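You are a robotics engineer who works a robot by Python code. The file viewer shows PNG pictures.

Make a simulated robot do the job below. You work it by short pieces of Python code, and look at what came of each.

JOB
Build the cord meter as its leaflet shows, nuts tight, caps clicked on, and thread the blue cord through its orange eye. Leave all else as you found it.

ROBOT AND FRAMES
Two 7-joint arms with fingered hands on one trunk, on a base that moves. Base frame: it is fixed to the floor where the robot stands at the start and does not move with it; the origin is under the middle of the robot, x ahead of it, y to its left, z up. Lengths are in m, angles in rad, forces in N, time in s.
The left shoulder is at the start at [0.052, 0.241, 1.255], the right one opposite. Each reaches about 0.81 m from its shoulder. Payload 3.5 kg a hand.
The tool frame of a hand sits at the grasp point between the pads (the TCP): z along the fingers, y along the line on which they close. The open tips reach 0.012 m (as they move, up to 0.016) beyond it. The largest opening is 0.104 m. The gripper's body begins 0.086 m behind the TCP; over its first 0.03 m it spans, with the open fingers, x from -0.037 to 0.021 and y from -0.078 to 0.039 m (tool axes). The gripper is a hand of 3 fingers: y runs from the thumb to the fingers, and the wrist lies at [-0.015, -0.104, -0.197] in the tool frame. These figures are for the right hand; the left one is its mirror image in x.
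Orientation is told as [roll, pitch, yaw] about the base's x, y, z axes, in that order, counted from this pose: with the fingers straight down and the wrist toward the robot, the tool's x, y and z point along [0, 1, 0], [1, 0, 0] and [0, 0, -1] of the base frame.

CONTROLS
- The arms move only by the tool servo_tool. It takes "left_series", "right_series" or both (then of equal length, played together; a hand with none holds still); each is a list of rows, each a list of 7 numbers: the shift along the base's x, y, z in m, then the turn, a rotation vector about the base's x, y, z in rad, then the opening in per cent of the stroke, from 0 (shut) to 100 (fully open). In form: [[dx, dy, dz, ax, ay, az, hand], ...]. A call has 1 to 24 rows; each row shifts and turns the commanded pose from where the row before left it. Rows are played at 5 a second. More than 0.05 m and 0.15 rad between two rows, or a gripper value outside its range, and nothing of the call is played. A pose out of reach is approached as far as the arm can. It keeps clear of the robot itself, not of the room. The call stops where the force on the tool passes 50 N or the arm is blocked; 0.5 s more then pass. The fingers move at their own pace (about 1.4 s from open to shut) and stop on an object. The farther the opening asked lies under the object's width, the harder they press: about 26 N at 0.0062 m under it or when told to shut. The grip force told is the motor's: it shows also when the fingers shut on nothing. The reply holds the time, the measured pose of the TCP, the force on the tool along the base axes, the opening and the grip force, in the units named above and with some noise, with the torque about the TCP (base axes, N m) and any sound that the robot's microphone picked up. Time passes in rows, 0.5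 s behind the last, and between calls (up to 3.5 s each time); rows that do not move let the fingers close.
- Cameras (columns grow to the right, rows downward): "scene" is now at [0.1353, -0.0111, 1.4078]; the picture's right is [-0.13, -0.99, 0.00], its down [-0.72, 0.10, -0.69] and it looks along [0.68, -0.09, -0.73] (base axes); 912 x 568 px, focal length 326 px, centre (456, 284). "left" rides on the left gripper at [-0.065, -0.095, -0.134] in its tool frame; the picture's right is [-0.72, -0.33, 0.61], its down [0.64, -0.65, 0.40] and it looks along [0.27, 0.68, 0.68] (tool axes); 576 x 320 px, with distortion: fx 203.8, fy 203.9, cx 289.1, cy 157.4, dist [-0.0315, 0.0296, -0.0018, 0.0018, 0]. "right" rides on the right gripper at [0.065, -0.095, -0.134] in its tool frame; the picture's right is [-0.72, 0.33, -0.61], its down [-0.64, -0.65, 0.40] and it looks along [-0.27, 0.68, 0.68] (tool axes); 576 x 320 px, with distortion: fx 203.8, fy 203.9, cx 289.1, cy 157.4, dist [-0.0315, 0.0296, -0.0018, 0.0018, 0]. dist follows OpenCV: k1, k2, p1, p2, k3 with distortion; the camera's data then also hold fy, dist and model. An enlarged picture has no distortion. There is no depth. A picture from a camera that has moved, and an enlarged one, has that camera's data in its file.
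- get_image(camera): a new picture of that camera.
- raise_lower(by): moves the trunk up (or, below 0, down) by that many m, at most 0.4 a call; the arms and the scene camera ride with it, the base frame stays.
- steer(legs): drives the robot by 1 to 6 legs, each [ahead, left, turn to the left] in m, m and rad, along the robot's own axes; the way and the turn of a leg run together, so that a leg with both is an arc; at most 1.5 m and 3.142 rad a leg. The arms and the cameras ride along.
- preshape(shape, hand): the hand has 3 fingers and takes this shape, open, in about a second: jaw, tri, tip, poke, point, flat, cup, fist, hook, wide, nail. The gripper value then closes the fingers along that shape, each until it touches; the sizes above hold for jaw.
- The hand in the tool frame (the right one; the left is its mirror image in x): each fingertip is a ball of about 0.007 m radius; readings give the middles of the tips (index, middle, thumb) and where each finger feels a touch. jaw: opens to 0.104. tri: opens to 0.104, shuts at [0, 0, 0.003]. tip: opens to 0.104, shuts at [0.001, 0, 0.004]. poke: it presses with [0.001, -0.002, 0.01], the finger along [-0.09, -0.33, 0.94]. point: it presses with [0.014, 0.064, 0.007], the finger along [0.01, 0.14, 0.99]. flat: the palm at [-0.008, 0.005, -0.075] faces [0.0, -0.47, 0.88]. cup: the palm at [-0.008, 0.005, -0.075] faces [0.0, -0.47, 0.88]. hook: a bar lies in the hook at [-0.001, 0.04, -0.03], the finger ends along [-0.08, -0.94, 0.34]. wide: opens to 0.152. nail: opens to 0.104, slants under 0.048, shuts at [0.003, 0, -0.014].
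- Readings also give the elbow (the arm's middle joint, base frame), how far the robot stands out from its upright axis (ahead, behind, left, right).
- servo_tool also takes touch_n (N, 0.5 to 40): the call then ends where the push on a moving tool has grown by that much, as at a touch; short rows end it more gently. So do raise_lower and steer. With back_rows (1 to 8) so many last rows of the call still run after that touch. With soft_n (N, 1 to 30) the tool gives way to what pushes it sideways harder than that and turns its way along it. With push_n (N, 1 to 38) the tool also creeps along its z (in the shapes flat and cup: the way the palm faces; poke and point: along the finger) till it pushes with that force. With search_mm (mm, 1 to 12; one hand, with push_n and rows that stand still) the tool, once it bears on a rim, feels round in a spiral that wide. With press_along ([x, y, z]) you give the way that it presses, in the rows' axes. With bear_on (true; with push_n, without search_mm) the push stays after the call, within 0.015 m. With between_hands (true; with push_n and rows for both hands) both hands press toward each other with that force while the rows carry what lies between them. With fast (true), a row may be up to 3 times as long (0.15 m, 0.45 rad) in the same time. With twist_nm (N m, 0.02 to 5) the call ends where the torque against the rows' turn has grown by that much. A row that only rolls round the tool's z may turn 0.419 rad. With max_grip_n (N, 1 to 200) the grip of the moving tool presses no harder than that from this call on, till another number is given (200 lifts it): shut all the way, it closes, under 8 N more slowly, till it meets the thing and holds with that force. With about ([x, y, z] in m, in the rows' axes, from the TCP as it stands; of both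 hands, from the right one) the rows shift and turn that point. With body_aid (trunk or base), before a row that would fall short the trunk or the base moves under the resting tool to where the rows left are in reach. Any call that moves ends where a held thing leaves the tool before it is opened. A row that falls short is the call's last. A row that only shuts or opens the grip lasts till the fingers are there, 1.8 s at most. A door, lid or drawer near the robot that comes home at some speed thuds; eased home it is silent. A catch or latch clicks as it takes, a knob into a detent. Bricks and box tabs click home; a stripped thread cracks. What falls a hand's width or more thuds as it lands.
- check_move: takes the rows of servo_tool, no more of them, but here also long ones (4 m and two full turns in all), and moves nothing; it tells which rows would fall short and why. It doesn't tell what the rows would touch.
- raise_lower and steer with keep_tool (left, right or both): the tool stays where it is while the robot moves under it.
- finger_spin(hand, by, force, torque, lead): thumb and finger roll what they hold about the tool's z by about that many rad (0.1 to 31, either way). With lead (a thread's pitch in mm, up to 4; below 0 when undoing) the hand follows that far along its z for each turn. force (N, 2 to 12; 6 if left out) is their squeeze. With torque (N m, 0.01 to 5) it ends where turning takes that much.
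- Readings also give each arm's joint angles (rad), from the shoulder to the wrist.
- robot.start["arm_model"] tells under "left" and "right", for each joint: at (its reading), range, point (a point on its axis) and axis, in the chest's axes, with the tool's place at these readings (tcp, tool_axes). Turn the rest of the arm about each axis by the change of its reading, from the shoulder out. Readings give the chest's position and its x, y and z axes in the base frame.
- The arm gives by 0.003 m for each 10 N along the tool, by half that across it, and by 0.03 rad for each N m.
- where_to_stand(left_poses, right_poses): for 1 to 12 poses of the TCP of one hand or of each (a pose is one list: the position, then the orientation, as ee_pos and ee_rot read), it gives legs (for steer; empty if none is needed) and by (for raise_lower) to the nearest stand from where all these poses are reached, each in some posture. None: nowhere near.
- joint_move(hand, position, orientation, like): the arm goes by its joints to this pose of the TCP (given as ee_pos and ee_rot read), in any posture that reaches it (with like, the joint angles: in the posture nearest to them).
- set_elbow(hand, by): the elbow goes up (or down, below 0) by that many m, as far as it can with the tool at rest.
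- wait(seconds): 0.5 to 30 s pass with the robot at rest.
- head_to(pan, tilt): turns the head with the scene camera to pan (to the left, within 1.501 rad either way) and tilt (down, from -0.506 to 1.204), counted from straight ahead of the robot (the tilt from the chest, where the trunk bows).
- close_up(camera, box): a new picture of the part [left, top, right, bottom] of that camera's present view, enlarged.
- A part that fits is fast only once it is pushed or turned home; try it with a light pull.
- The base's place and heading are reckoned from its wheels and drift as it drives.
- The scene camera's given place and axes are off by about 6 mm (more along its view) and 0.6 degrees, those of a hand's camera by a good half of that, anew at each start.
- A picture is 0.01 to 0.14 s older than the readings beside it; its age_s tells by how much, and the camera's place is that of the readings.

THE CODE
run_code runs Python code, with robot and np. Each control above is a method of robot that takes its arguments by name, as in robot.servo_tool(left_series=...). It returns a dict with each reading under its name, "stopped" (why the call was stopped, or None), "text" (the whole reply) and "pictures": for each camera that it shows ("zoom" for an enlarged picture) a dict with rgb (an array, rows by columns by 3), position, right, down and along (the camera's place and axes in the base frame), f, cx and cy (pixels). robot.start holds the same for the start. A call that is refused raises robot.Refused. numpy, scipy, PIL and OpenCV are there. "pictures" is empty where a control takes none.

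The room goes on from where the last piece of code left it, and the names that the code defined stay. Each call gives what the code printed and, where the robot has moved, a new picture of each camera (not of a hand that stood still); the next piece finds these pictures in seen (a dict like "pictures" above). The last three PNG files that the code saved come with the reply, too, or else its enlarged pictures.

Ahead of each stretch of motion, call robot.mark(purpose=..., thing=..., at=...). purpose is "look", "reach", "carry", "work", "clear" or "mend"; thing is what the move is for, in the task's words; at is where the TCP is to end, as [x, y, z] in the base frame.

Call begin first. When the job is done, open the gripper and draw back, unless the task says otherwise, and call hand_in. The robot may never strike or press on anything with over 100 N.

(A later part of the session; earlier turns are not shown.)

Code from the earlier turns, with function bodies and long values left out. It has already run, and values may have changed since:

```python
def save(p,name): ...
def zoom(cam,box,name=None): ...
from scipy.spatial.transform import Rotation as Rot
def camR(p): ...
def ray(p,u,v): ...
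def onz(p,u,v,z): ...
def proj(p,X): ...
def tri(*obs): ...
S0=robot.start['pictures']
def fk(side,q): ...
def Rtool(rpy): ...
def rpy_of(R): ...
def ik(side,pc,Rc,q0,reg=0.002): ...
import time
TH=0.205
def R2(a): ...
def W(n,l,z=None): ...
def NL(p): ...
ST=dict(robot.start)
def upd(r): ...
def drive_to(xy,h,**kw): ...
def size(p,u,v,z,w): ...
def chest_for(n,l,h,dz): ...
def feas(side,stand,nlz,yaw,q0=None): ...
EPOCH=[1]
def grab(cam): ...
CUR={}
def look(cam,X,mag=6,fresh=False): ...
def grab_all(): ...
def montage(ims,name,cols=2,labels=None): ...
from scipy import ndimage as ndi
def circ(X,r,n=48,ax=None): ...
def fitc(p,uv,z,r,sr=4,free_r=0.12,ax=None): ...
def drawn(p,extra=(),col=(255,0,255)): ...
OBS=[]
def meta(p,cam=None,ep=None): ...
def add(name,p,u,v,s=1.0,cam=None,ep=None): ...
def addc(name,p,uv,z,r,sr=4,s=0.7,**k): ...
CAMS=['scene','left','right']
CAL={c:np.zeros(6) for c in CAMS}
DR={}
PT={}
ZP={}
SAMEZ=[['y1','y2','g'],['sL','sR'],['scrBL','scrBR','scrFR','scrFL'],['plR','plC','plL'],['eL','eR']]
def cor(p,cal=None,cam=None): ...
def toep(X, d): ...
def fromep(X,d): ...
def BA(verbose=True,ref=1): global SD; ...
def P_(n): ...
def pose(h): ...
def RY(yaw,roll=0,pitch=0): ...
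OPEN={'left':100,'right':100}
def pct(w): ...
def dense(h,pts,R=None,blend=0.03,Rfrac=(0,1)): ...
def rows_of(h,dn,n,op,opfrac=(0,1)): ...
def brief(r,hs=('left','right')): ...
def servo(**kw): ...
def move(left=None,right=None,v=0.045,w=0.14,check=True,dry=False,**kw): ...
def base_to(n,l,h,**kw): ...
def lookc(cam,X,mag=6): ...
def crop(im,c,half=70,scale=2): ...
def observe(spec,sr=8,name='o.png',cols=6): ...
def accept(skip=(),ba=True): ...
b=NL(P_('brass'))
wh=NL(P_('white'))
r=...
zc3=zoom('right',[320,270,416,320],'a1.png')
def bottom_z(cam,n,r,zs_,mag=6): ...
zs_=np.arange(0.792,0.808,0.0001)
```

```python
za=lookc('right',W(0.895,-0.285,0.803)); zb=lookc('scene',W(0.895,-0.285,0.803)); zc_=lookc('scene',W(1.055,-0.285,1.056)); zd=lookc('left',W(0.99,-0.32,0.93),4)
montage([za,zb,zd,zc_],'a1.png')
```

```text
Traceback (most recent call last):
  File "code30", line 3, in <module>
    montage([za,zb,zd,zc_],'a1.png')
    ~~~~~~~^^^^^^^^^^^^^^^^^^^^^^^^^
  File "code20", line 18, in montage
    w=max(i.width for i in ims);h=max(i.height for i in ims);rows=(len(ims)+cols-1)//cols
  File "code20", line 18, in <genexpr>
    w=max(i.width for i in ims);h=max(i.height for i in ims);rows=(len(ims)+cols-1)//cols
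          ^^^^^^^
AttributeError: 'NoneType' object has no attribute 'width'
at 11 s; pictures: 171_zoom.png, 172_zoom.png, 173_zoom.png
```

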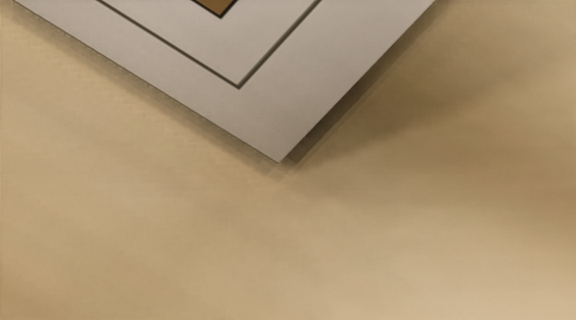

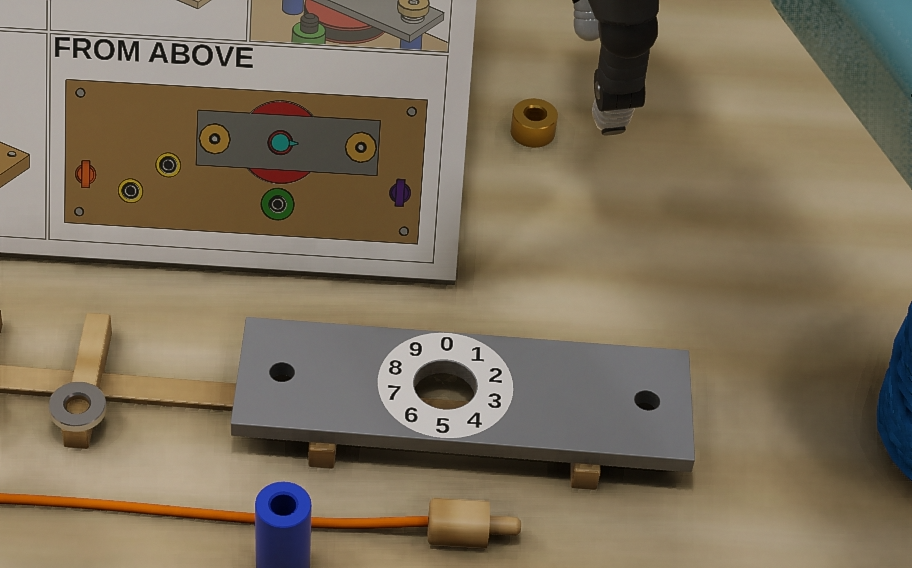

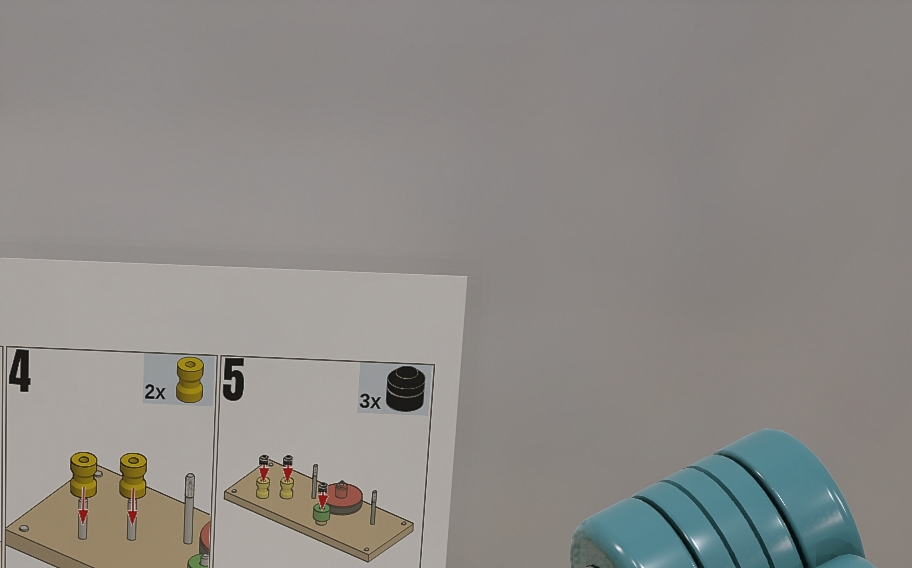

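```python
X,e=tri((cor(za),280,163),(cor(zb),456,281)); print(NL(X),e)
print(NL(onz(cor(zc_),467,277,1.056)))
```

```text
[ 0.8942 -0.2847  0.8058] [0.0001, 0.0001]
[ 1.0607 -0.2893  1.056 ]
at 11 s; pictures: none, as the robot has not moved
```

```python
def tcp_for(Xpart,R,off):  # off: part centre in the tool frame (x,y)
    return np.array(Xpart)-R@np.array([off[0],off[1],0])
Rr_=RY(0.1); Rl_=RY(-0.55)
gr=tcp_for(P_('brass'),Rr_,(-0.0024,0)); gl=tcp_for(P_('white'),Rl_,(0.0025,0))
gr[2]=gl[2]=0.8185
robot.mark(purpose='reach',thing='brass spacer and white spacer',at=list(np.r_[gr[:2],0.8135]))
r=move(right=dict(pts=[gr+np.r_[W(-0.003,-0.012),0.02],gr],R=Rr_,op=pct(0.038),blend=0.015),left=dict(pts=[gl+[0,0,0.022],gl],R=Rl_,op=pct(0.042),blend=0.015),v=0.025)
print(r['right_fingertips'],r['left_fingertips'])
```

```text
left joints allow a turn about the tool's z of : [0.175, -1.571]
right joints allow a turn about the tool's z of : [0.524, -0.524]
left NL [ 0.7293 -0.0694  0.819 ] rpy [-0.003 -0.002 -0.556] F [-0.2, 0.5, -0.2] T [-0.01, -0.01, -0.02] w 0.0423 g 0.1 el [0.38 0.04 1.07] q [0.974, -0.045, -1.084, 0.834, 1.0, -0.822, -0.426]
right NL [ 0.9903 -0.3165  0.8185] rpy [0.005 0.005 0.093] F [-0.1, 0.4, 0.4] T [-0.02, 0.01, 0.01] w 0.0382 g 0.0 el [ 0.63 -0.43  1.07] q [0.867, 0.361, -0.23, 0.703, 0.197, -0.857, 0.384]
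[[0.0062, 0.026, 0.0034], [-0.0103, 0.0252, 0.0048], [0.0002, -0.0263, 0.0031]] [[-0.0058, 0.0285, 0.0032], [0.0117, 0.0282, 0.0042], [-0.0002, -0.0275, 0.0019]]
at 12 s; pictures: scene, right, left
```

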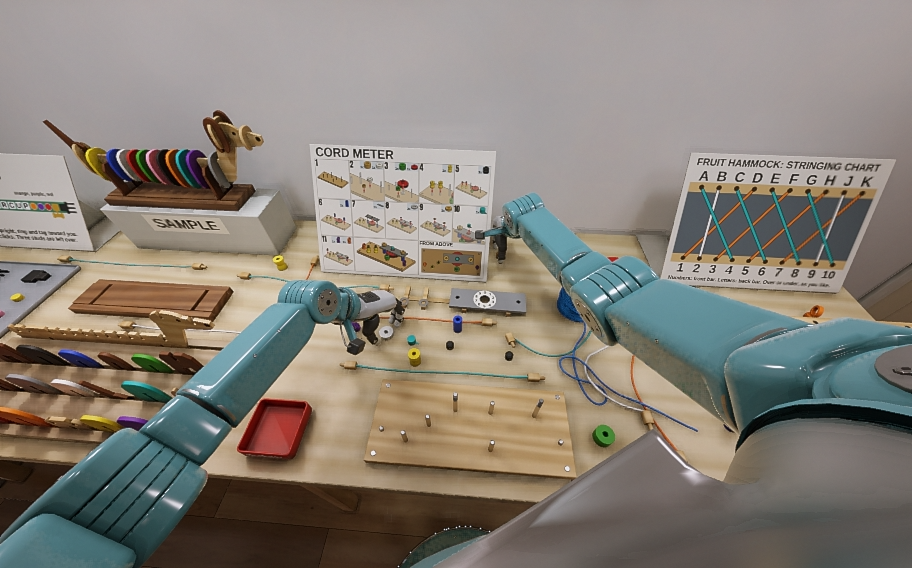

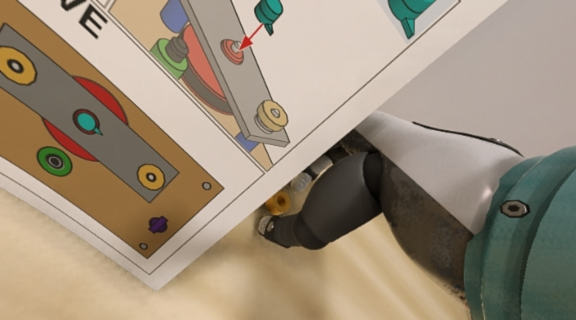

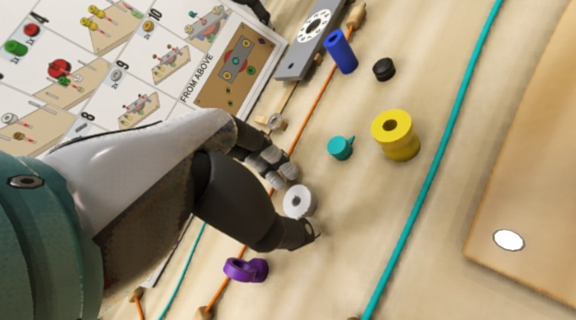

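```python
observe({'right':['brass'],'left':['white','yel1','teal','blue1','plL','plC','scrBL']},sr=14)
za=lookc('right',P_('brass'),3); zb=lookc('left',P_('white'),3); zs2=lookc('scene',P_('white'),6)
def tips_world(h):
    p,R=pose(h); return np.array([p+R@np.array(t) for t in ST[h+'_fingertips']])
def ball(pc,X,r=0.007): return proj(pc,circ(X,r,48,ax=X-pc['position']))
montage([drawn(za,[ball(cor(za),t) for t in tips_world('right')]),drawn(zb,[ball(cor(zb),t) for t in tips_world('left')]),drawn(zs2,[ball(cor(zs2),t) for t in tips_world('left')]).crop((168,124,744,444))],'a1.png')
```

```text
at 12 s; pictures: o.png, a1.png
```

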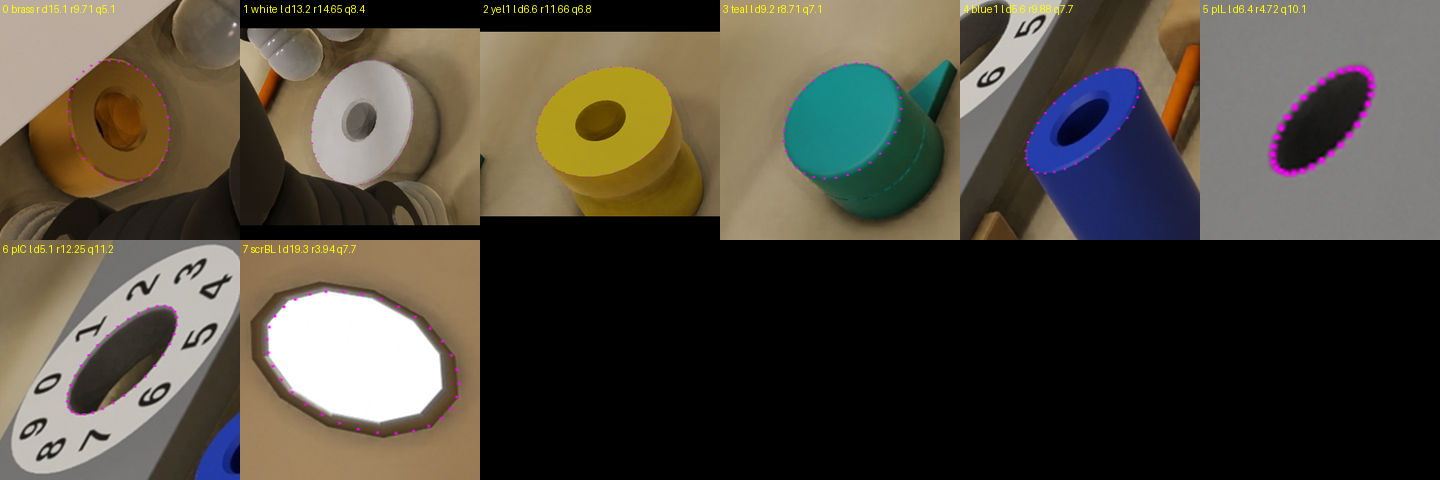

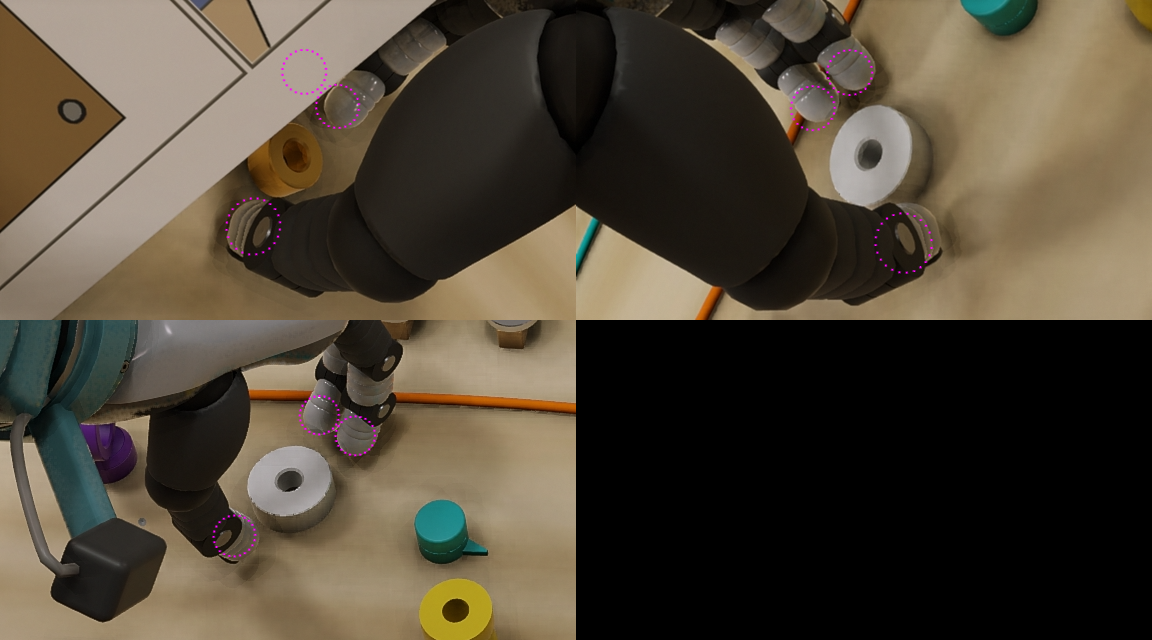

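```python
accept(skip=(7,))
en,obs=BA(False)
for e,o in zip(en,obs):
    if o[1]['ep']==2 and o[1]['cam']!='scene': print(o[0],o[1]['cam'],np.round(o[1]['position'],3),round(e*1e3,2))
for n in ('brass','white','g','ax'): print(n,NL(P_(n)),np.round(SD[n]*1e3,1))
for h,n in(('right','brass'),('left','white')):
    p,R=pose(h); print(h,R.T@(P_(n)-p)); c=CUR[h]; print(' cam in tool',R.T@(c['position']-p), R.T@c['along'])
```

```text
scene [-4.7  -3.24  1.35  2.82 10.62  6.19] sd [1.1 1.5 1.4 1.6 1.8 1.3]
left [-1.78 -2.08  1.15  0.26 -1.78  1.23] sd [1.1 0.9 1.3 1.4 1.6 1.2]
right [ 0.69  0.52 -0.7   2.22  4.17  5.27] sd [1.2 1.  1.3 2.1 1.6 1.3]
ep 2 [-0.37 -0.4   0.49  0.07 -0.16  1.26] rms mm 0.57
worst [('sR', 'right', 0, np.float64(1.87)), ('eL', 'right', 0, np.float64(1.44)), ('y1', 'right', 0, np.float64(1.24)), ('eR', 'right', 0, np.float64(1.23)), ('eL', 'left', 0, np.float64(1.23))]
plL right [ 0.691 -0.157  1.156] 0.51
plC right [ 0.691 -0.157  1.156] 0.5
brass right [ 0.691 -0.157  1.156] 0.78
white right [ 0.691 -0.157  1.156] 0.77
yel1 right [ 0.691 -0.157  1.156] 0.13
blue1 right [ 0.691 -0.157  1.156] 0.32
teal right [ 0.691 -0.157  1.156] 0.38
scrBL left [ 0.511 -0.02   1.121] 0.21
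scrFL left [ 0.511 -0.02   1.121] 0.19
eL left [ 0.511 -0.02   1.121] 0.02
y1 left [ 0.511 -0.02   1.121] 0.1
y2 left [ 0.511 -0.02   1.121] 0.08
white left [ 0.511 -0.02   1.121] 0.22
yel1 left [ 0.511 -0.02   1.121] 0.34
teal left [ 0.511 -0.02   1.121] 0.12
plL left [ 0.511 -0.02   1.121] 0.58
blue1 left [ 0.511 -0.02   1.121] 0.48
brass right [ 0.909 -0.094  1.   ] 0.9
white left [0.612 0.054 0.998] 0.49
yel1 left [0.612 0.054 0.998] 0.47
teal left [0.612 0.054 0.998] 0.51
blue1 left [0.612 0.054 0.998] 0.4
plL left [0.612 0.054 0.998] 0.38
plC left [0.612 0.054 0.998] 0.32
scrBL left [0.612 0.054 0.998] 0.08
brass right [ 0.925 -0.075  0.955] 1.14
white left [0.617 0.052 0.95 ] 1.22
yel1 left [0.617 0.052 0.95 ] 0.27
teal left [0.617 0.052 0.95 ] 0.62
blue1 left [0.617 0.052 0.95 ] 0.35
plL left [0.617 0.052 0.95 ] 0.86
plC left [0.617 0.052 0.95 ] 0.51
brass [ 0.9891 -0.3194  0.8151] [1.  0.6 2.2]
white [ 0.732  -0.0681  0.8148] [0.7 0.5 2. ]
g [ 0.5102 -0.2872  0.8594] [0.3 0.3 1.9]
ax [ 0.5709 -0.2882  0.864 ] [0.4 0.3 2.1]
right [-0.0028 -0.0015  0.0034]
 cam in tool [ 0.0643 -0.0955 -0.1359] [-0.2659  0.6852  0.6781]
left [0.0025 0.0016 0.0042]
 cam in tool [-0.0651 -0.0941 -0.1308] [0.2677 0.685  0.6776]
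at 12 s; pictures: none, as the robot has not moved
```

```python
for h in('right','left'):
    p=np.array(robot.start[h+'_ee_pos']);R=Rtool(robot.start[h+'_ee_rot']); c=S0[h]; print(h,'start',R.T@(c['position']-p),R.T@c['along'],R.T@c['right'])
    p,R=pose(h)
    for k in range(3):
        c=robot.get_image(camera=h); cc=c['pictures'][h]; print(h,'now',R.T@(cc['position']-p),R.T@cc['along'],R.T@cc['right'],cc['position'])
    print(c.keys())
    C2=np.array(ST['chest axes']).T; pf,Rf,_=fk(h,ST[h+'_joint angles']); print(' fk',np.array(ST['chest position'])+C2@pf-p, Rot.from_matrix(C2@Rf@R.T).as_rotvec())
```

```text
right start [ 0.0672 -0.0934 -0.1348] [-0.2687  0.6836  0.6786] [-0.7183  0.3272 -0.614 ]
right now [ 0.0643 -0.0955 -0.1359] [-0.2659  0.6852  0.6781] [-0.718   0.3286 -0.6136] [ 0.9247 -0.0753  0.9552]
right now [ 0.0643 -0.0955 -0.1359] [-0.2659  0.6852  0.6781] [-0.718   0.3286 -0.6136] [ 0.9247 -0.0753  0.9552]
right now [ 0.0643 -0.0955 -0.1359] [-0.2659  0.6852  0.6781] [-0.718   0.3286 -0.6136] [ 0.9247 -0.0753  0.9552]
dict_keys(['stopped', 'text', 'taken', 'pictures'])
 fk [-0.0023 -0.0006  0.0007] [-0.0005  0.0006  0.0032]
left start [-0.066  -0.0931 -0.1338] [0.269  0.6827 0.6794] [-0.7179 -0.328   0.614 ]
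left now [-0.0651 -0.0941 -0.1308] [0.2677 0.685  0.6776] [-0.72   -0.3252  0.6131] [0.6174 0.0522 0.9498]
left now [-0.0651 -0.0941 -0.1308] [0.2677 0.685  0.6776] [-0.72   -0.3252  0.6131] [0.6174 0.0522 0.9498]
left now [-0.0651 -0.0941 -0.1308] [0.2677 0.685  0.6776] [-0.72   -0.3252  0.6131] [0.6174 0.0522 0.9498]
dict_keys(['stopped', 'text', 'taken', 'pictures'])
 fk [-0.0008  0.0006  0.0002] [ 0.0005 -0.002   0.001 ]
at 12 s; pictures: none, as the robot has not moved
```

```python
print({h:(r['pictures'][h]['position'],r['pictures'][h]['along']) for h in r['pictures']})
print({h:(seen[h]['position'],seen[h]['along']) for h in seen})
print(r['time'],r['left_ee_pos'],r['left_ee_rot'],r['right_ee_pos'],r['right_ee_rot'])
r2=upd(robot.wait(seconds=0.5)); print(r2['time'],r2['left_ee_pos'],r2['left_ee_rot'],r2['right_ee_pos'],r2['right_ee_rot'],r2['left_fingertips'])
for h in('right','left'):
    p,R=pose(h); cc=grab(h); print(h,R.T@(cc['position']-p),cc['position'],cc['along'])
```

```text
{}
{'scene': (array([ 0.3934, -0.1651,  1.4049]), array([ 0.6364,  0.1772, -0.7507])), 'right': (array([ 0.9247, -0.0753,  0.9552]), array([ 0.7288, -0.0508, -0.6828])), 'left': (array([0.6174, 0.0522, 0.9498]), array([ 0.7359,  0.0135, -0.677 ]))}
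12.2 [0.7282, 0.0805, 0.819] [-0.003, -0.002, -0.351] [1.034, -0.1083, 0.8185] [0.005, 0.005, 0.298]
12.7 [0.7281, 0.0807, 0.8191] [-0.003, -0.004, -0.351] [1.034, -0.1081, 0.8189] [0.005, 0.003, 0.298] [[-0.0058, 0.0285, 0.0032], [0.0117, 0.0282, 0.0042], [0.0009, -0.0287, 0.0029]]
right [ 0.0643 -0.0954 -0.1359] [ 0.9245 -0.0752  0.9554] [ 0.7296 -0.0505 -0.682 ]
left [-0.0651 -0.0939 -0.1309] [0.6172 0.0524 0.9498] [ 0.736   0.0138 -0.6769]
at 13 s; pictures: scene
```

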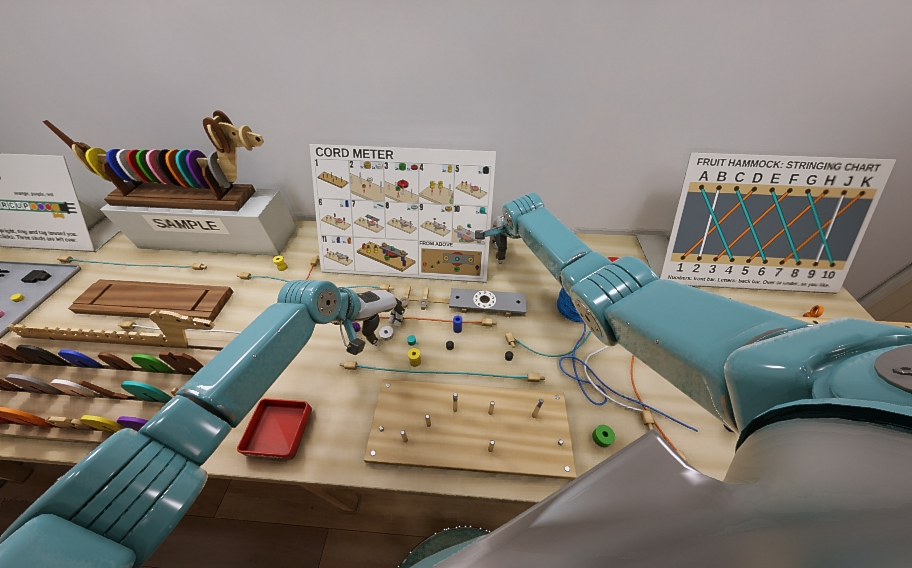

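```python
TCPV={}  # view key -> (p,R)
def vkey(m): return (m['cam'],m['ep'])+tuple(np.round(np.array(m['position']),4))+tuple(np.round(np.array(m['along']),3))
hist={'left':[(0,robot.start['left_ee_pos'],robot.start['left_ee_rot']),(1,[0.641,-0.1,0.9886],[0,0.002,0.21]),(2,W(0.545,-0.0194,0.9875),[-0.003,0.001,0.519+TH]),(2,[0.7248,0.0821,0.8653],[0.005,0,-0.341]),(2,[0.7282,0.0805,0.819],[-0.003,-0.002,-0.351])],
'right':[(0,robot.start['right_ee_pos'],robot.start['right_ee_rot']),(1,[0.7582,-0.4366,1.02],[0,0.001,0.212]),(2,W(0.7589,-0.3037,1.021),[-0.005,0.002,0.521+TH]),(2,[1.0148,-0.1394,0.865],[-0.004,0.001,0.209]),(2,[1.034,-0.1083,0.8185],[0.005,0.005,0.298])]}
MNT={'left':np.array([-0.065,-0.095,-0.134]),'right':np.array([0.065,-0.095,-0.134])}
views={}
for o in OBS: views.setdefault(vkey(o[1]),o[1])
for k,m in views.items():
    if m['cam']=='scene': continue
    c=min(((np.linalg.norm(np.array(p)+Rtool(e)@MNT[m['cam']]-m['position']),i) for i,(ep,p,e) in enumerate(hist[m['cam']]) if ep==m['ep']))
    ep,p,e=hist[m['cam']][c[1]]; R=Rtool(e); TCPV[k]=(np.array(p),R)
    print(m['cam'],ep,R.T@(m['position']-p),R.T@m['along'],R.T@m['right'])
```

```text
right 0 [ 0.0672 -0.0934 -0.1348] [-0.2687  0.6836  0.6786] [-0.7183  0.3272 -0.614 ]
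left 0 [-0.066  -0.0931 -0.1338] [0.269  0.6827 0.6794] [-0.7179 -0.328   0.614 ]
left 1 [-0.0646 -0.0945 -0.1322] [0.2682 0.6852 0.6771] [-0.7186 -0.3258  0.6145]
right 1 [ 0.0659 -0.0949 -0.1346] [-0.27    0.6845  0.6771] [-0.7181  0.3253 -0.6153]
right 2 [ 0.0642 -0.0946 -0.1348] [-0.2671  0.6846  0.6782] [-0.7225  0.3236 -0.611 ]
left 2 [-0.0672 -0.094  -0.1335] [0.2717 0.6836 0.6775] [-0.7167 -0.3261  0.6165]
right 2 [ 0.0655 -0.0947 -0.1355] [-0.2686  0.6825  0.6797] [-0.7186  0.3278 -0.6133]
left 2 [-0.0634 -0.0968 -0.1327] [0.2674 0.6839 0.6786] [-0.7201 -0.3262  0.6124]
right 2 [ 0.0643 -0.0955 -0.1359] [-0.2659  0.6852  0.6781] [-0.718   0.3286 -0.6136]
left 2 [-0.0651 -0.0941 -0.1308] [0.2677 0.685  0.6776] [-0.72   -0.3252  0.6131]
at 13 s; pictures: none, as the robot has not moved
```

```python
MR={}
for h in('left','right'):
    Rs=[Rot.from_matrix(TCPV[k][1].T@(lambda U:U[0]@U[2])(np.linalg.svd(camR(views[k]))).T) for k in TCPV if k[0]==h]
    MR[h]=Rot.concatenate(Rs).mean().as_matrix()
def mixed(m,a,b):
    if m['cam']=='scene': return m
    p,R=TCPV[vkey(m)]; q=dict(m)
    q['position']=(1-a)*np.array(m['position'])+a*(p+R@MNT[m['cam']])
    Rm=(1-b)*camR(m)+b*(R@MR[m['cam']]).T; q['right'],q['down'],q['along']=Rm; return q
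OBS0=list(OBS)
for a,b in((0,0),(0.5,0),(1,0),(1,0.5),(1,1),(0.5,0.5)):
    OBS[:]=[(o[0],mixed(o[1],a,b),o[2],o[3],o[4]) for o in OBS0]
    en,obs=BA(False); k=[i for i,o in enumerate(obs) if o[1]['ep']>0 and o[1]['cam']!='scene']
    print(a,b,np.sqrt((en**2).mean())*1e3,np.sqrt((en[k]**2).mean())*1e3,NL(P_('brass')),NL(P_('white')),np.round(CAL['left']*1e3,1),np.round(CAL['right']*1e3,1))
OBS[:]=OBS0
```

```text
0 0 0.5694072341809466 0.4963147011883874 [ 0.9891 -0.3194  0.8151] [ 0.732  -0.0681  0.8148] [-1.8 -2.1  1.1  0.3 -1.8  1.2] [ 0.7  0.5 -0.7  2.2  4.2  5.3]
0.5 0 0.6244962109683206 0.37636218315740355 [ 0.9872 -0.3206  0.8149] [ 0.7305 -0.0692  0.814 ] [ 0.4 -2.  -0.2 -1.1 -2.3  1.7] [ 1.1  2.7 -1.8  3.2  3.1  5.7]
1 0 0.847766613348916 0.4542418237147442 [ 0.9853 -0.3215  0.8144] [ 0.7288 -0.0702  0.8132] [ 2.9 -1.6 -1.2 -2.2 -3.2  1.7] [ 1.3  4.9 -2.6  4.3  1.7  6.1]
1 0.5 0.733685537781337 0.3596430149090712 [ 0.9866 -0.3214  0.8138] [ 0.7295 -0.07    0.8131] [ 2.8 -1.6 -0.7 -1.6 -4.3  2.4] [ 1.3  3.7 -2.   2.8  1.9  6.3]
1 1 0.6478469970744588 0.32114295498139106 [ 0.9878 -0.3213  0.8135] [ 0.7302 -0.0698  0.8132] [ 2.6 -1.6 -0.3 -0.8 -5.8  3. ] [ 1.4  2.5 -1.6  1.5  2.1  6.5]
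0.5 0.5 0.5246289265978453 0.3107419237654761 [ 0.9885 -0.3205  0.8141] [ 0.7311 -0.0691  0.8139] [ 0.4 -2.   0.4 -0.6 -3.5  2.5] [ 1.   1.6 -1.1  1.6  3.3  5.9]
at 13 s; pictures: none, as the robot has not moved
```

```python
from scipy.sparse import lil_matrix
def ortho(R): U,_,Vt=np.linalg.svd(R); return U@Vt
VID={}; VE={}
newO=[]
for o in OBS0:
    k=vkey(o[1]); vid=VID.setdefault(k,len(VID)); m=dict(mixed(o[1],.5,.5)); m['vid']=vid; newO.append((o[0],m,o[2],o[3],o[4]))
OBS[:]=newO
def grab(cam):
    p=robot.get_image(camera=cam)['pictures'][cam]; p['cam']=cam; p['ep']=EPOCH[0]
    k=vkey(p); p['vid']=VID.setdefault(k,len(VID))
    if cam!='scene':
        tp,R=pose(cam); q=tp+R@MNT[cam]
        if np.linalg.norm(q-p['position'])<0.008:
            Rm=ortho(0.5*camR(p)+0.5*(R@MR[cam]).T); p['position']=0.5*(np.array(p['position'])+q); p['right'],p['down'],p['along']=Rm
        else: print('!! TCP reading stale for',cam)
    CUR[cam]=p; return p
def zoom(cam,box,name=None):
    z=robot.close_up(camera=cam,box=[float(b) for b in box])['pictures']['zoom']; c=CUR[cam]
    if np.linalg.norm(np.array(z['position'])-c['position'])>0.005 or c['ep']!=EPOCH[0] or np.linalg.norm(np.array(z['along'])-c['along'])>0.01: c=grab(cam)
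    for k in('position','right','down','along','cam','ep','vid'): z[k]=c[k]
    if name: save(z,name)
    return z
def cor(p):
    d=CAL[p['cam']]+VE.get(p.get('vid'),np.zeros(6)); R=ortho(camR(p))
    q=dict(p); Rn=Rot.from_rotvec(d[3:]).as_matrix().T@R
    q['position']=np.array(p['position'])+R.T@d[:3]; q['right'],q['down'],q['along']=Rn
    q.pop('ov',None); return q
def lookc(cam,X,mag=6):
    p=cor(CUR[cam]); H,Wd=p['rgb'].shape[:2]
    if np.dot(np.array(X)-p['position'],p['along'])<0.02: return None
    u,v=proj(p,X)
    if not(2<u<Wd-2 and 2<v<H-2): return None
    w,h=Wd/mag/2,H/mag/2
    u=min(max(u,w),Wd-w); v=min(max(v,h),H-h)
    return zoom(cam,[u-w,v-h,u+w,v+h])
def BA(verbose=True,ref=1):
    from collections import Counter
    cnt=Counter(o[0] for o in OBS)
    names=[n for n in cnt if cnt[n]>=2 or n in ZP]
    obs=[o for o in OBS if o[0] in names]
    eps=sorted({o[1]['ep'] for o in obs}-{ref}); vs=sorted({o[1]['vid'] for o in obs}); vcam={o[1]['vid']:o[1]['cam'] for o in obs}
    for n in names:
        if n not in PT:
            oo=[o for o in obs if o[0]==n]
            PT[n]=tri(*[(o[1],o[2],o[3]) for o in oo])[0] if n not in ZP else onz(oo[0][1],oo[0][2],oo[0][3],ZP[n][0])
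    x=np.concatenate([CAL[c] for c in CAMS]+[DR.get(e,np.zeros(6)) for e in eps]+[VE.get(v,np.zeros(6)) for v in vs]+[PT[n] for n in names])
    oE=18; oV=oE+6*len(eps); oP=oV+6*len(vs); N=len(x); M=len(obs)
    Rr=np.array([ortho(camR(o[1])) for o in obs]); Pp=np.array([o[1]['position'] for o in obs]); ci=np.array([CAMS.index(o[1]['cam']) for o in obs]); ni=np.array([names.index(o[0]) for o in obs])
    ei=np.array([eps.index(o[1]['ep'])+1 if o[1]['ep']!=ref else 0 for o in obs]); vi=np.array([vs.index(o[1]['vid']) for o in obs])
    xy=np.array([[(o[2]-o[1]['cx'])/o[1]['f'],(o[3]-o[1]['cy'])/o[1]['f']] for o in obs]); ff=np.array([o[1]['f'] for o in obs]); sg=np.array([o[4] for o in obs])
    c0=W(0.55,-0.25,0.8)
    def err(cv,dr,P):
        X=np.einsum('nij,nj->ni',Rot.from_rotvec(dr[:,3:]).as_matrix(),P-c0)+c0+dr[:,:3]
        c=np.einsum('nij,nj->ni',Rr,X-Pp)-cv[:,:3]
        c=np.einsum('nji,nj->ni',Rot.from_rotvec(cv[:,3:]).as_matrix(),c)
        return (c[:,:2]/c[:,2:]-xy),c[:,2]
    # linear priors A x = b
    rowsA=[];bb=[]
    def pri(idx,w,val=0.0):
        a=np.zeros(N); 
        for i,c_ in zip(idx,w): a[i]+=c_
        rowsA.append(a); bb.append(val)
    for i,s in enumerate([.004,.004,.006,.007,.007,.007]+[.0022,.0022,.003,.004,.004,.004]*2): pri([i],[1/s])
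    for j in range(len(eps)):
        for i,s in enumerate([.02,.02,.0002,.0003,.0003,.04]): pri([oE+6*j+i],[1/s])
    for j,v in enumerate(vs):
        for i,s in enumerate([.001]*3+[.002]*3 if vcam[v]=='scene' else [.0006]*3+[.0015]*3): pri([oV+6*j+i],[1/s])
    for g in SAMEZ:
        k=[oP+3*names.index(n)+2 for n in g if n in names]
        for kk in k[1:]: pri([k[0],kk],[1e4,-1e4])
    for n,(z,s_) in ZP.items():
        if n in names: pri([oP+3*names.index(n)+2],[1/s_],z/s_)
    A=np.array(rowsA);bb=np.array(bb); AtA=A.T@A; ar=np.arange(M)
    for it in range(6):
        cv=x[:18].reshape(3,6)[ci]+x[oV:oP].reshape(-1,6)[vi]; dr=np.vstack([np.zeros(6),x[oE:oV].reshape(-1,6)])[ei]; P=x[oP:].reshape(-1,3)[ni]
        e,dep=err(cv,dr,P); s=np.sqrt((sg/ff)**2+(0.00012/dep)**2)
        rn=np.linalg.norm(e,axis=1)/s; wt=1/s/(1+(rn/2.5)**2)**0.25
        J=np.zeros((M,2,N)); h=1e-6
        for k in range(6):
            d=np.zeros(6);d[k]=h
            g=(err(cv+d,dr,P)[0]-e)/h; J[ar,:,6*ci+k]=g; J[ar,:,oV+6*vi+k]=g
            g=(err(cv,dr+d,P)[0]-e)/h; m=ei>0; J[ar[m],:,oE+6*(ei[m]-1)+k]=g[m]
            if k<3: J[ar,:,oP+3*ni+k]=(err(cv,dr,P+d[:3])[0]-e)/h
        J=(J*wt[:,None,None]).reshape(2*M,N); rr=(e*wt[:,None]).ravel()
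        H=J.T@J+AtA+1e-3*np.eye(N); dx=-np.linalg.solve(H,J.T@rr+A.T@(A@x-bb)); x=x+dx
        if np.abs(dx).max()<5e-6: break
    for i,c in enumerate(CAMS): CAL[c]=x[6*i:6*i+6].copy()
    for i,e_ in enumerate(eps): DR[e_]=x[oE+6*i:oE+6*i+6].copy()
    for i,v in enumerate(vs): VE[v]=x[oV+6*i:oV+6*i+6].copy()
    for i,n in enumerate(names): PT[n]=x[oP+3*i:oP+3*i+3].copy()
    en=np.linalg.norm(e,axis=1)*dep; sd=np.sqrt(np.diag(np.linalg.inv(H)))
    global SD; SD={n:sd[oP+3*i:oP+3*i+3] for i,n in enumerate(names)}
    if verbose:
        if verbose>1:
            for i,c in enumerate(CAMS): print(c,np.round(CAL[c]*1e3,2),'sd',np.round(sd[6*i:6*i+6]*1e3,1))
        cur=[i for i,o in enumerate(obs) if o[1]['ep']==EPOCH[0]]
        print('ep',EPOCH[0],np.round(DR.get(EPOCH[0],np.zeros(6))*1e3,2),'rms mm',round(float(np.sqrt((en[cur]**2).mean())*1e3),2) if cur else None,'worst',[(obs[i][0],obs[i][1]['cam'],round(float(en[i]*1e3),2)) for i in sorted(cur,key=lambda i:-en[i])[:3]])
    return en,obs
t0=time.time(); BA(2); print(time.time()-t0)
for n in SD: print(n,NL(P_(n)),np.round(SD[n]*1e3,1))
```

```text
scene [-1.49  0.39  0.44  5.34  6.56  5.34] sd [1.4 1.6 1.9 2.  2.2 2.1]
left [ 1.25 -1.22  0.   -0.91 -6.21  1.5 ] sd [1.2 1.1 1.4 1.9 1.9 1.9]
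right [ 0.24  0.39 -1.19  1.62  3.15  3.22] sd [1.2 1.1 1.4 2.3 2.  2. ]
ep 2 [ 0.37 -0.36  0.02 -0.03 -0.03  0.07] rms mm 0.06 worst [('y2', 'scene', 0.18), ('plL', 'left', 0.14), ('plL', 'scene', 0.11)]
0.015541315078735352
scrBL [ 0.6097 -0.0975  0.8186] [1.1 1.4 2.1]
scrBR [ 0.6053 -0.4128  0.8186] [0.9 0.9 2.1]
scrFR [ 0.4878 -0.4112  0.8186] [0.9 0.9 2.1]
scrFL [ 0.4921 -0.0959  0.8186] [1.1 1.4 2.1]
y1 [ 0.5152 -0.1462  0.8579] [1.  1.2 2. ]
y2 [ 0.5427 -0.1824  0.8579] [1.  1.2 2. ]
sL [ 0.5704 -0.2267  0.8869] [0.9 1.1 2. ]
ax [ 0.5694 -0.2895  0.8627] [0.9 1.  2.2]
g [ 0.5087 -0.2886  0.8579] [0.9 1.  2. ]
sR [ 0.5684 -0.3662  0.8869] [0.9 0.9 2. ]
eL [ 0.5299 -0.1025  0.8259] [1.1 1.4 2.3]
eR [ 0.5257 -0.4061  0.8259] [1.1 1.  2.3]
brass [ 0.989  -0.3194  0.8136] [1.7 1.4 2.3]
green [ 0.5434 -0.4838  0.8219] [0.9 1.  2.2]
plR [ 0.8231 -0.3559  0.8218] [1.3 1.1 2.1]
plC [ 0.8264 -0.2792  0.8218] [1.3 1.2 2.1]
blue1 [ 0.7527 -0.2209  0.8414] [1.1 1.2 2. ]
plL [ 0.8288 -0.2163  0.8218] [1.3 1.3 2.1]
white [ 0.7306 -0.0685  0.8133] [1.3 1.5 2.1]
yel1 [ 0.6707 -0.139   0.8337] [1.1 1.3 2. ]
teal [ 0.7153 -0.1253  0.8162] [1.2 1.3 2.1]
at 13 s; pictures: none, as the robot has not moved
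```

```python
def true_tcp(h):
    """TCP pose as refined by the last view of that hand's camera"""
    c=CUR[h]; d=VE.get(c['vid'],np.zeros(6)); R=ortho(camR(c)); pos=np.array(c['position'])+R.T@d[:3]; Rn=Rot.from_rotvec(d[3:]).as_matrix().T@R
    Rt=Rn.T@MR[h].T; return pos-Rt@MNT[h],Rt
for h,n in(('right','brass'),('left','white')):
    grab(h); p,R=pose(h); print(h,R.T@(P_(n)-p))
rows=lambda h,d,n,op=None:[[d[0]/n,d[1]/n,d[2]/n,0,0,0,OPEN[h] if op is None else op] for _ in range(n)]
r=servo(right_series=rows('right',[0,0,-0.009],9),left_series=rows('left',[0,0,-0.009],9),touch_n=3); brief(r); print(r['text'])
```

```text
right [-0.0029 -0.0016  0.0053]
left [0.0013 0.0007 0.0058]
STOPPED: stopped in row 9 (left hand): the force on the tool changed by as much as was asked; the commanded pose now lies on the row's line, as far along as the tool got
left_touch : [None, None, [-0.0041, -0.0329, 0.0119]]
left joints allow a turn about the tool's z of : [0.175, -1.396]
right joints allow a turn about the tool's z of : [0.524, -0.349]
stopped in row 9 (left hand) : the force on the tool changed by as much as was asked; the commanded pose now lies on the row's line, as far along as the tool got
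left NL [ 0.73   -0.0695  0.8123] rpy [-0.002 -0.002 -0.556] F [-0.1, 0.7, 0.6] T [0.02, 0.07, -0.02] w 0.043 g 0.0 el [0.39 0.06 1.09] q [1.054, -0.028, -1.302, 0.792, 1.189, -0.717, -0.393]
right NL [ 0.988  -0.3156  0.8122] rpy [0.005 0.003 0.093] F [0.0, 0.3, 0.2] T [-0.01, -0.03, 0.03] w 0.0382 g 0.1 el [ 0.63 -0.43  1.07] q [0.878, 0.353, -0.232, 0.656, 0.194, -0.82, 0.382]
time: 15.1
left_ee_pos: [0.7289, 0.0806, 0.8123]
left_ee_rot: [-0.002, -0.002, -0.351]
left_force: [-0.1, 0.7, 0.6]
left_torque: [0.02, 0.07, -0.02]
left_width: 0.043
left_grip_force: 0.0
left_shape: jaw
left_fingertips: [[-0.0058, 0.0285, 0.0032], [0.0117, 0.0282, 0.0042], [0.0009, -0.0287, 0.0029]]
left_touch: [-, -, [-0.0041, -0.0329, 0.0119]]
left_joint angles: [1.054, -0.028, -1.302, 0.792, 1.189, -0.717, -0.393]
left_elbow: [0.3674, 0.1344, 1.088]
right_ee_pos: [1.0316, -0.1079, 0.8122]
right_ee_rot: [0.005, 0.003, 0.298]
right_force: [0.0, 0.3, 0.2]
right_torque: [-0.01, -0.03, 0.03]
right_width: 0.0382
right_grip_force: 0.1
right_shape: jaw
right_fingertips: [[0.0062, 0.026, 0.0034], [-0.0103, 0.0252, 0.0048], [0.0002, -0.0263, 0.0031]]
right_joint angles: [0.878, 0.353, -0.232, 0.656, 0.194, -0.82, 0.382]
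right_elbow: [0.704, -0.2942, 1.0732]
left joints allow a turn about the tool's z of: [0.175, -1.396]
right joints allow a turn about the tool's z of: [0.524, -0.349]
trunk travel left (down, up): [-0.352, 0.402]
robot x, y, heading: [0.2783, -0.2252, 0.724]
stands out: [0.699, 0.24, 0.297, 0.46]
chest position: [0.2995, -0.1991, 1.2587]
chest axes: [[0.7467, 0.659, -0.0897], [-0.6617, 0.7498, -0.0001], [0.0673, 0.0594, 0.996]]
head pan, tilt: [-0.452, 0.85]
stopped in row 9 (left hand): the force on the tool changed by as much as was asked; the commanded pose now lies on the row's line, as far along as the tool got
at 15 s; pictures: scene, right, left
```

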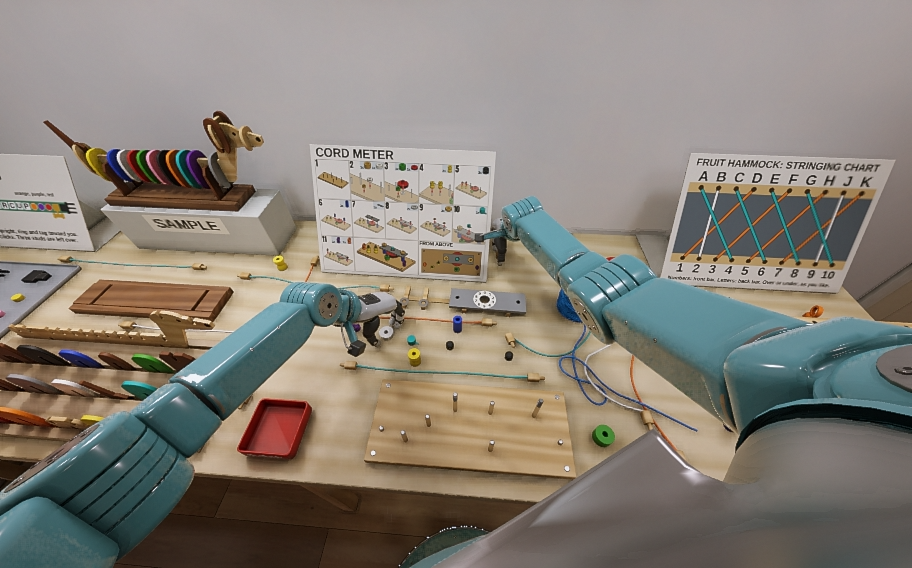

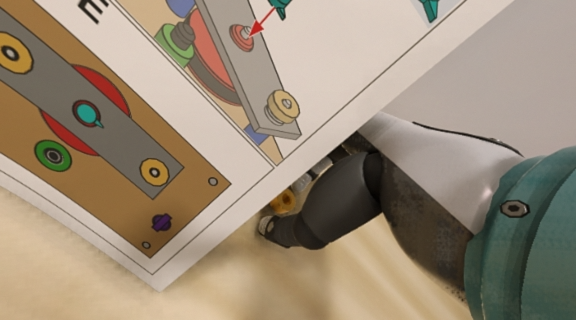

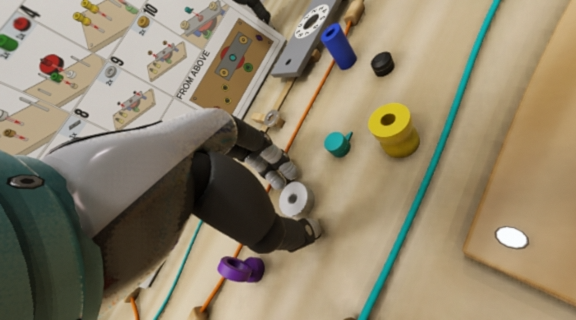

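```python
ZT=0.8002
ZP['white']=(ZT+0.012,0.0004); BA()
robot.mark(purpose='reach',thing='brass spacer and white spacer',at=list(pose('right')[0]))
r=servo(right_series=[[0,0,0.0007,0,0,0,OPEN['right']],[0,0,0,0,0,0,0]],left_series=[[0,0,0.0007,0,0,0,OPEN['left']],[0,0,0,0,0,0,0]],max_grip_n=12); brief(r)
print(r['left_fingertips'],r['right_fingertips'])
grab_all()
za=lookc('right',P_('brass'),4); zb=lookc('left',P_('white'),4); zs2=lookc('scene',P_('white'),6)
montage([za,zb,drawn(zs2).crop((168,124,744,444))],'a1.png')
```

```text
ep 2 [ 0.35 -0.53  0.03 -0.03 -0.04  0.02] rms mm 0.06 worst [('y2', 'scene', 0.18), ('plL', 'left', 0.14), ('plL', 'scene', 0.11)]
left_touch : [[-0.0048, 0.0128, 0.004], [0.008, 0.0122, 0.0042], [-0.0018, -0.0151, 0.0028]]
right_touch : [[0.0014, 0.0057, 0.0036], None, [-0.0023, -0.0099, 0.0033]]
left joints allow a turn about the tool's z of : [0.175, -1.571]
right joints allow a turn about the tool's z of : [0.524, -0.349]
left NL [ 0.73   -0.0695  0.8128] rpy [-0.002 -0.002 -0.556] F [0.7, 0.0, 0.0] T [0.0, 0.01, -0.02] w 0.0225 g 8.6 el [0.38 0.06 1.09] q [1.054, -0.026, -1.302, 0.796, 1.187, -0.717, -0.391]
right NL [ 0.9892 -0.3155  0.8132] rpy [0.005 0.003 0.093] F [0.0, -0.1, 0.8] T [-0.02, 0.01, 0.01] w 0.0121 g 4.1 el [ 0.63 -0.43  1.07] q [0.88, 0.351, -0.232, 0.653, 0.192, -0.82, 0.382]
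[[-0.0063, 0.0184, 0.0046], [0.011, 0.0162, 0.0046], [0.0002, -0.02, 0.0026]] [[0.0057, 0.0111, 0.0042], [-0.0115, 0.014, 0.0036], [-0.0003, -0.017, 0.0036]]
at 17 s; pictures: scene, right, left, a1.png
```

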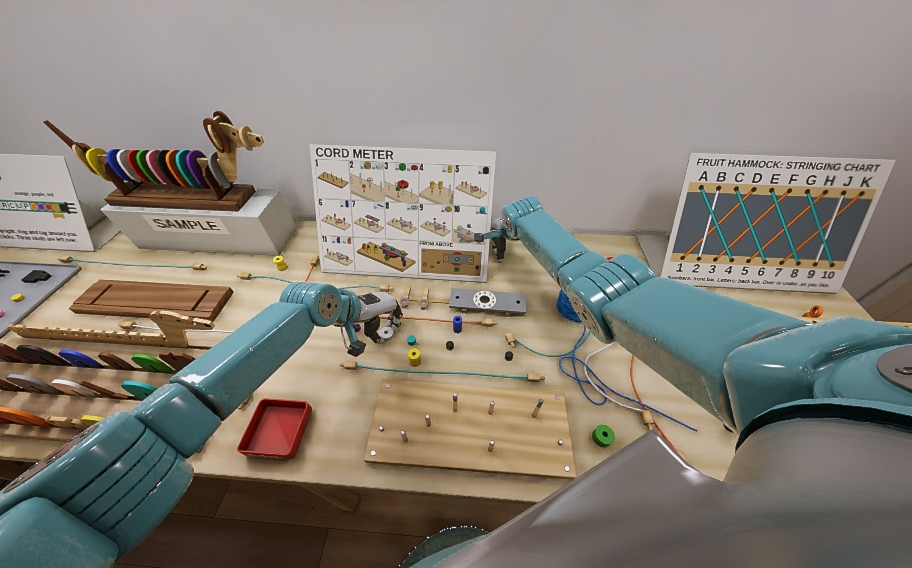

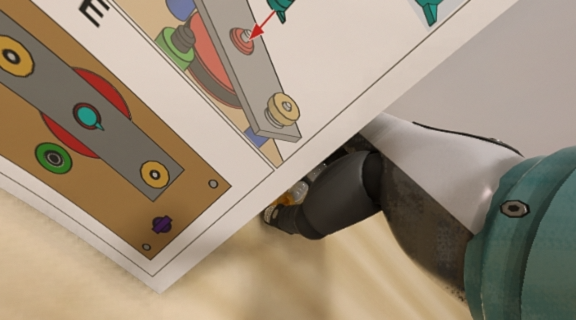

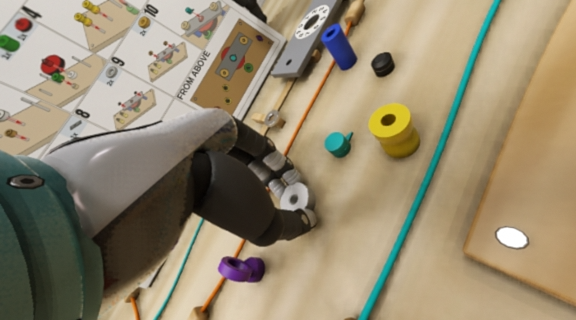

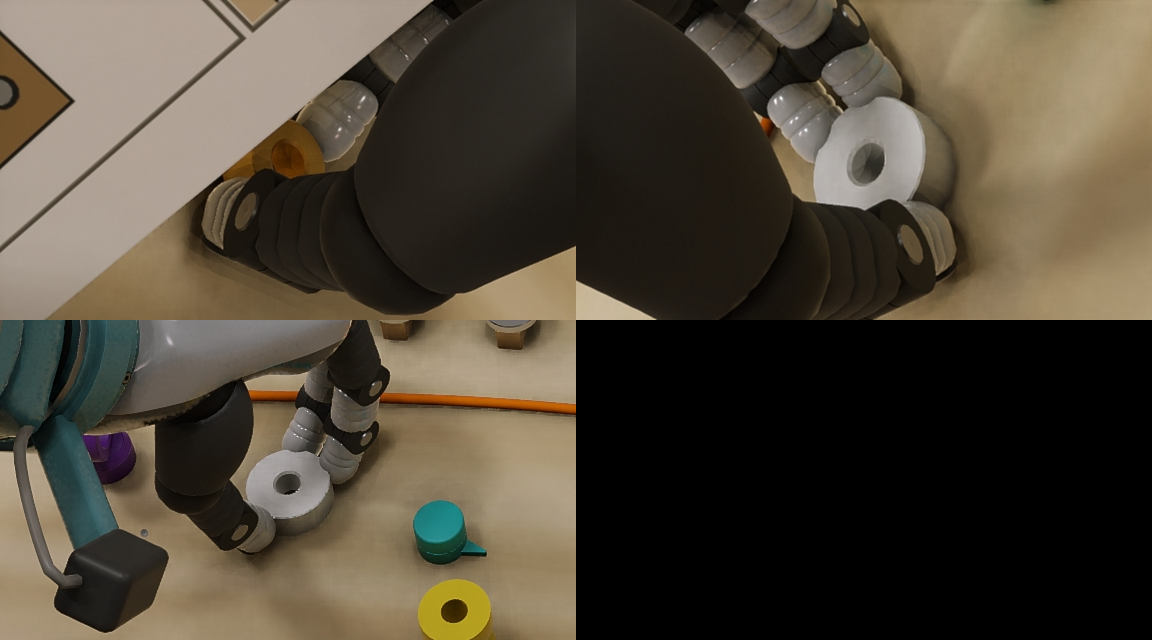

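```python
def rel_pose(nl_after,z,yaw_after,stand_after):
    """where a pose wanted after a drive lies now"""
    x,y,h=ST['robot x, y, heading']; n,l,ha=stand_after
    v=R2(-ha)@(np.array(nl_after)-[n,l]); return np.r_[np.array([x,y])+R2(h)@v,z],RY(yaw_after-ha+h-TH)
HOME=(0.19,-0.28,0.0)
pr,Rr_=rel_pose((0.515,-0.315),0.925,1.4,HOME); pl,Rl_=rel_pose((0.63,-0.11),0.925,-0.8,HOME); print(NL(pr),NL(pl))
p,_=pose('right'); q,_=pose('left')
robot.mark(purpose='carry',thing='brass spacer and white spacer',at=list(pr))
r=servo(right_series=[[0,0,0,0,0,0,0],[0,0,0.004,0,0,0,0],list(W(-0.003,-0.008,0.008))+[0,0,0,0],list(W(-0.012,-0.02,0.016))+[0,0,0,0]],left_series=[[0,0,0,0,0,0,0],[0,0,0.004,0,0,0,0],[0,0,0.01,0,0,0,0],[0,0,0.02,0,0,0,0]]); brief(r)
if r['right_width']>0.008 and r['left_width']>0.015:
    r=move(right=dict(pts=[W(0.88,-0.36,0.92),W(0.70,-0.30,0.94),pr],R=Rr_,Rfrac=(0.25,1),blend=0.08),left=dict(pts=[W(0.70,-0.05,0.91),pl],R=Rl_,blend=0.05))
```

```text
[ 0.5263 -0.1463  0.925 ] [0.5245 0.0887 0.925 ]
left_touch : [[-0.0046, 0.0126, 0.0043], [0.0087, 0.0122, 0.0051], [-0.0021, -0.0156, 0.0033]]
right_touch : [[0.0018, 0.0073, 0.0043], [-0.0103, 0.0095, 0.004], [-0.001, -0.0081, 0.0032]]
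left joints allow a turn about the tool's z of : [0.349, -1.571]
right joints allow a turn about the tool's z of : [0.873, -0.698]
left NL [ 0.7294 -0.0683  0.8469] rpy [-0.008  0.002 -0.553] F [0.2, -0.5, -0.2] T [-0.04, 0.02, 0.0] w 0.0214 g 12.3 el [0.39 0.08 1.1 ] q [1.094, 0.028, -1.299, 0.941, 1.143, -0.799, -0.274]
right NL [ 0.9756 -0.3427  0.8412] rpy [0.003 0.    0.095] F [-0.7, -0.3, 0.1] T [0.0, 0.01, 0.05] w 0.0111 g 11.6 el [ 0.61 -0.47  1.05] q [0.726, 0.445, -0.187, 0.997, 0.239, -1.005, 0.393]
left_touch : [[-0.0058, 0.0132, 0.003], [0.0084, 0.0123, 0.0038], [-0.0005, -0.0153, 0.0022]]
right_touch : [[0.0023, 0.0071, 0.0025], [-0.01, 0.0092, 0.0029], [-0.001, -0.0078, 0.0033]]
left joints allow a turn about the tool's z of : [3.316, -1.396]
right joints allow a turn about the tool's z of : [1.222, -3.491]
left NL [0.5247 0.0895 0.9234] rpy [ 0.004 -0.002 -0.284] F [-0.5, -0.4, 0.3] T [0.03, -0.01, -0.01] w 0.0218 g 12.1 el [0.17 0.24 1.14] q [0.965, 0.963, -1.199, 2.042, 0.976, -0.916, 0.26]
right NL [ 0.5254 -0.1479  0.9242] rpy [0.001 0.001 1.919] F [0.0, 0.3, -0.4] T [-0.01, -0.01, -0.01] w 0.0111 g 11.9 el [ 0.55 -0.49  1.  ] q [0.457, 0.443, -0.728, 2.204, 0.895, -1.489, -0.33]
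at 23 s; pictures: scene, right, left
```

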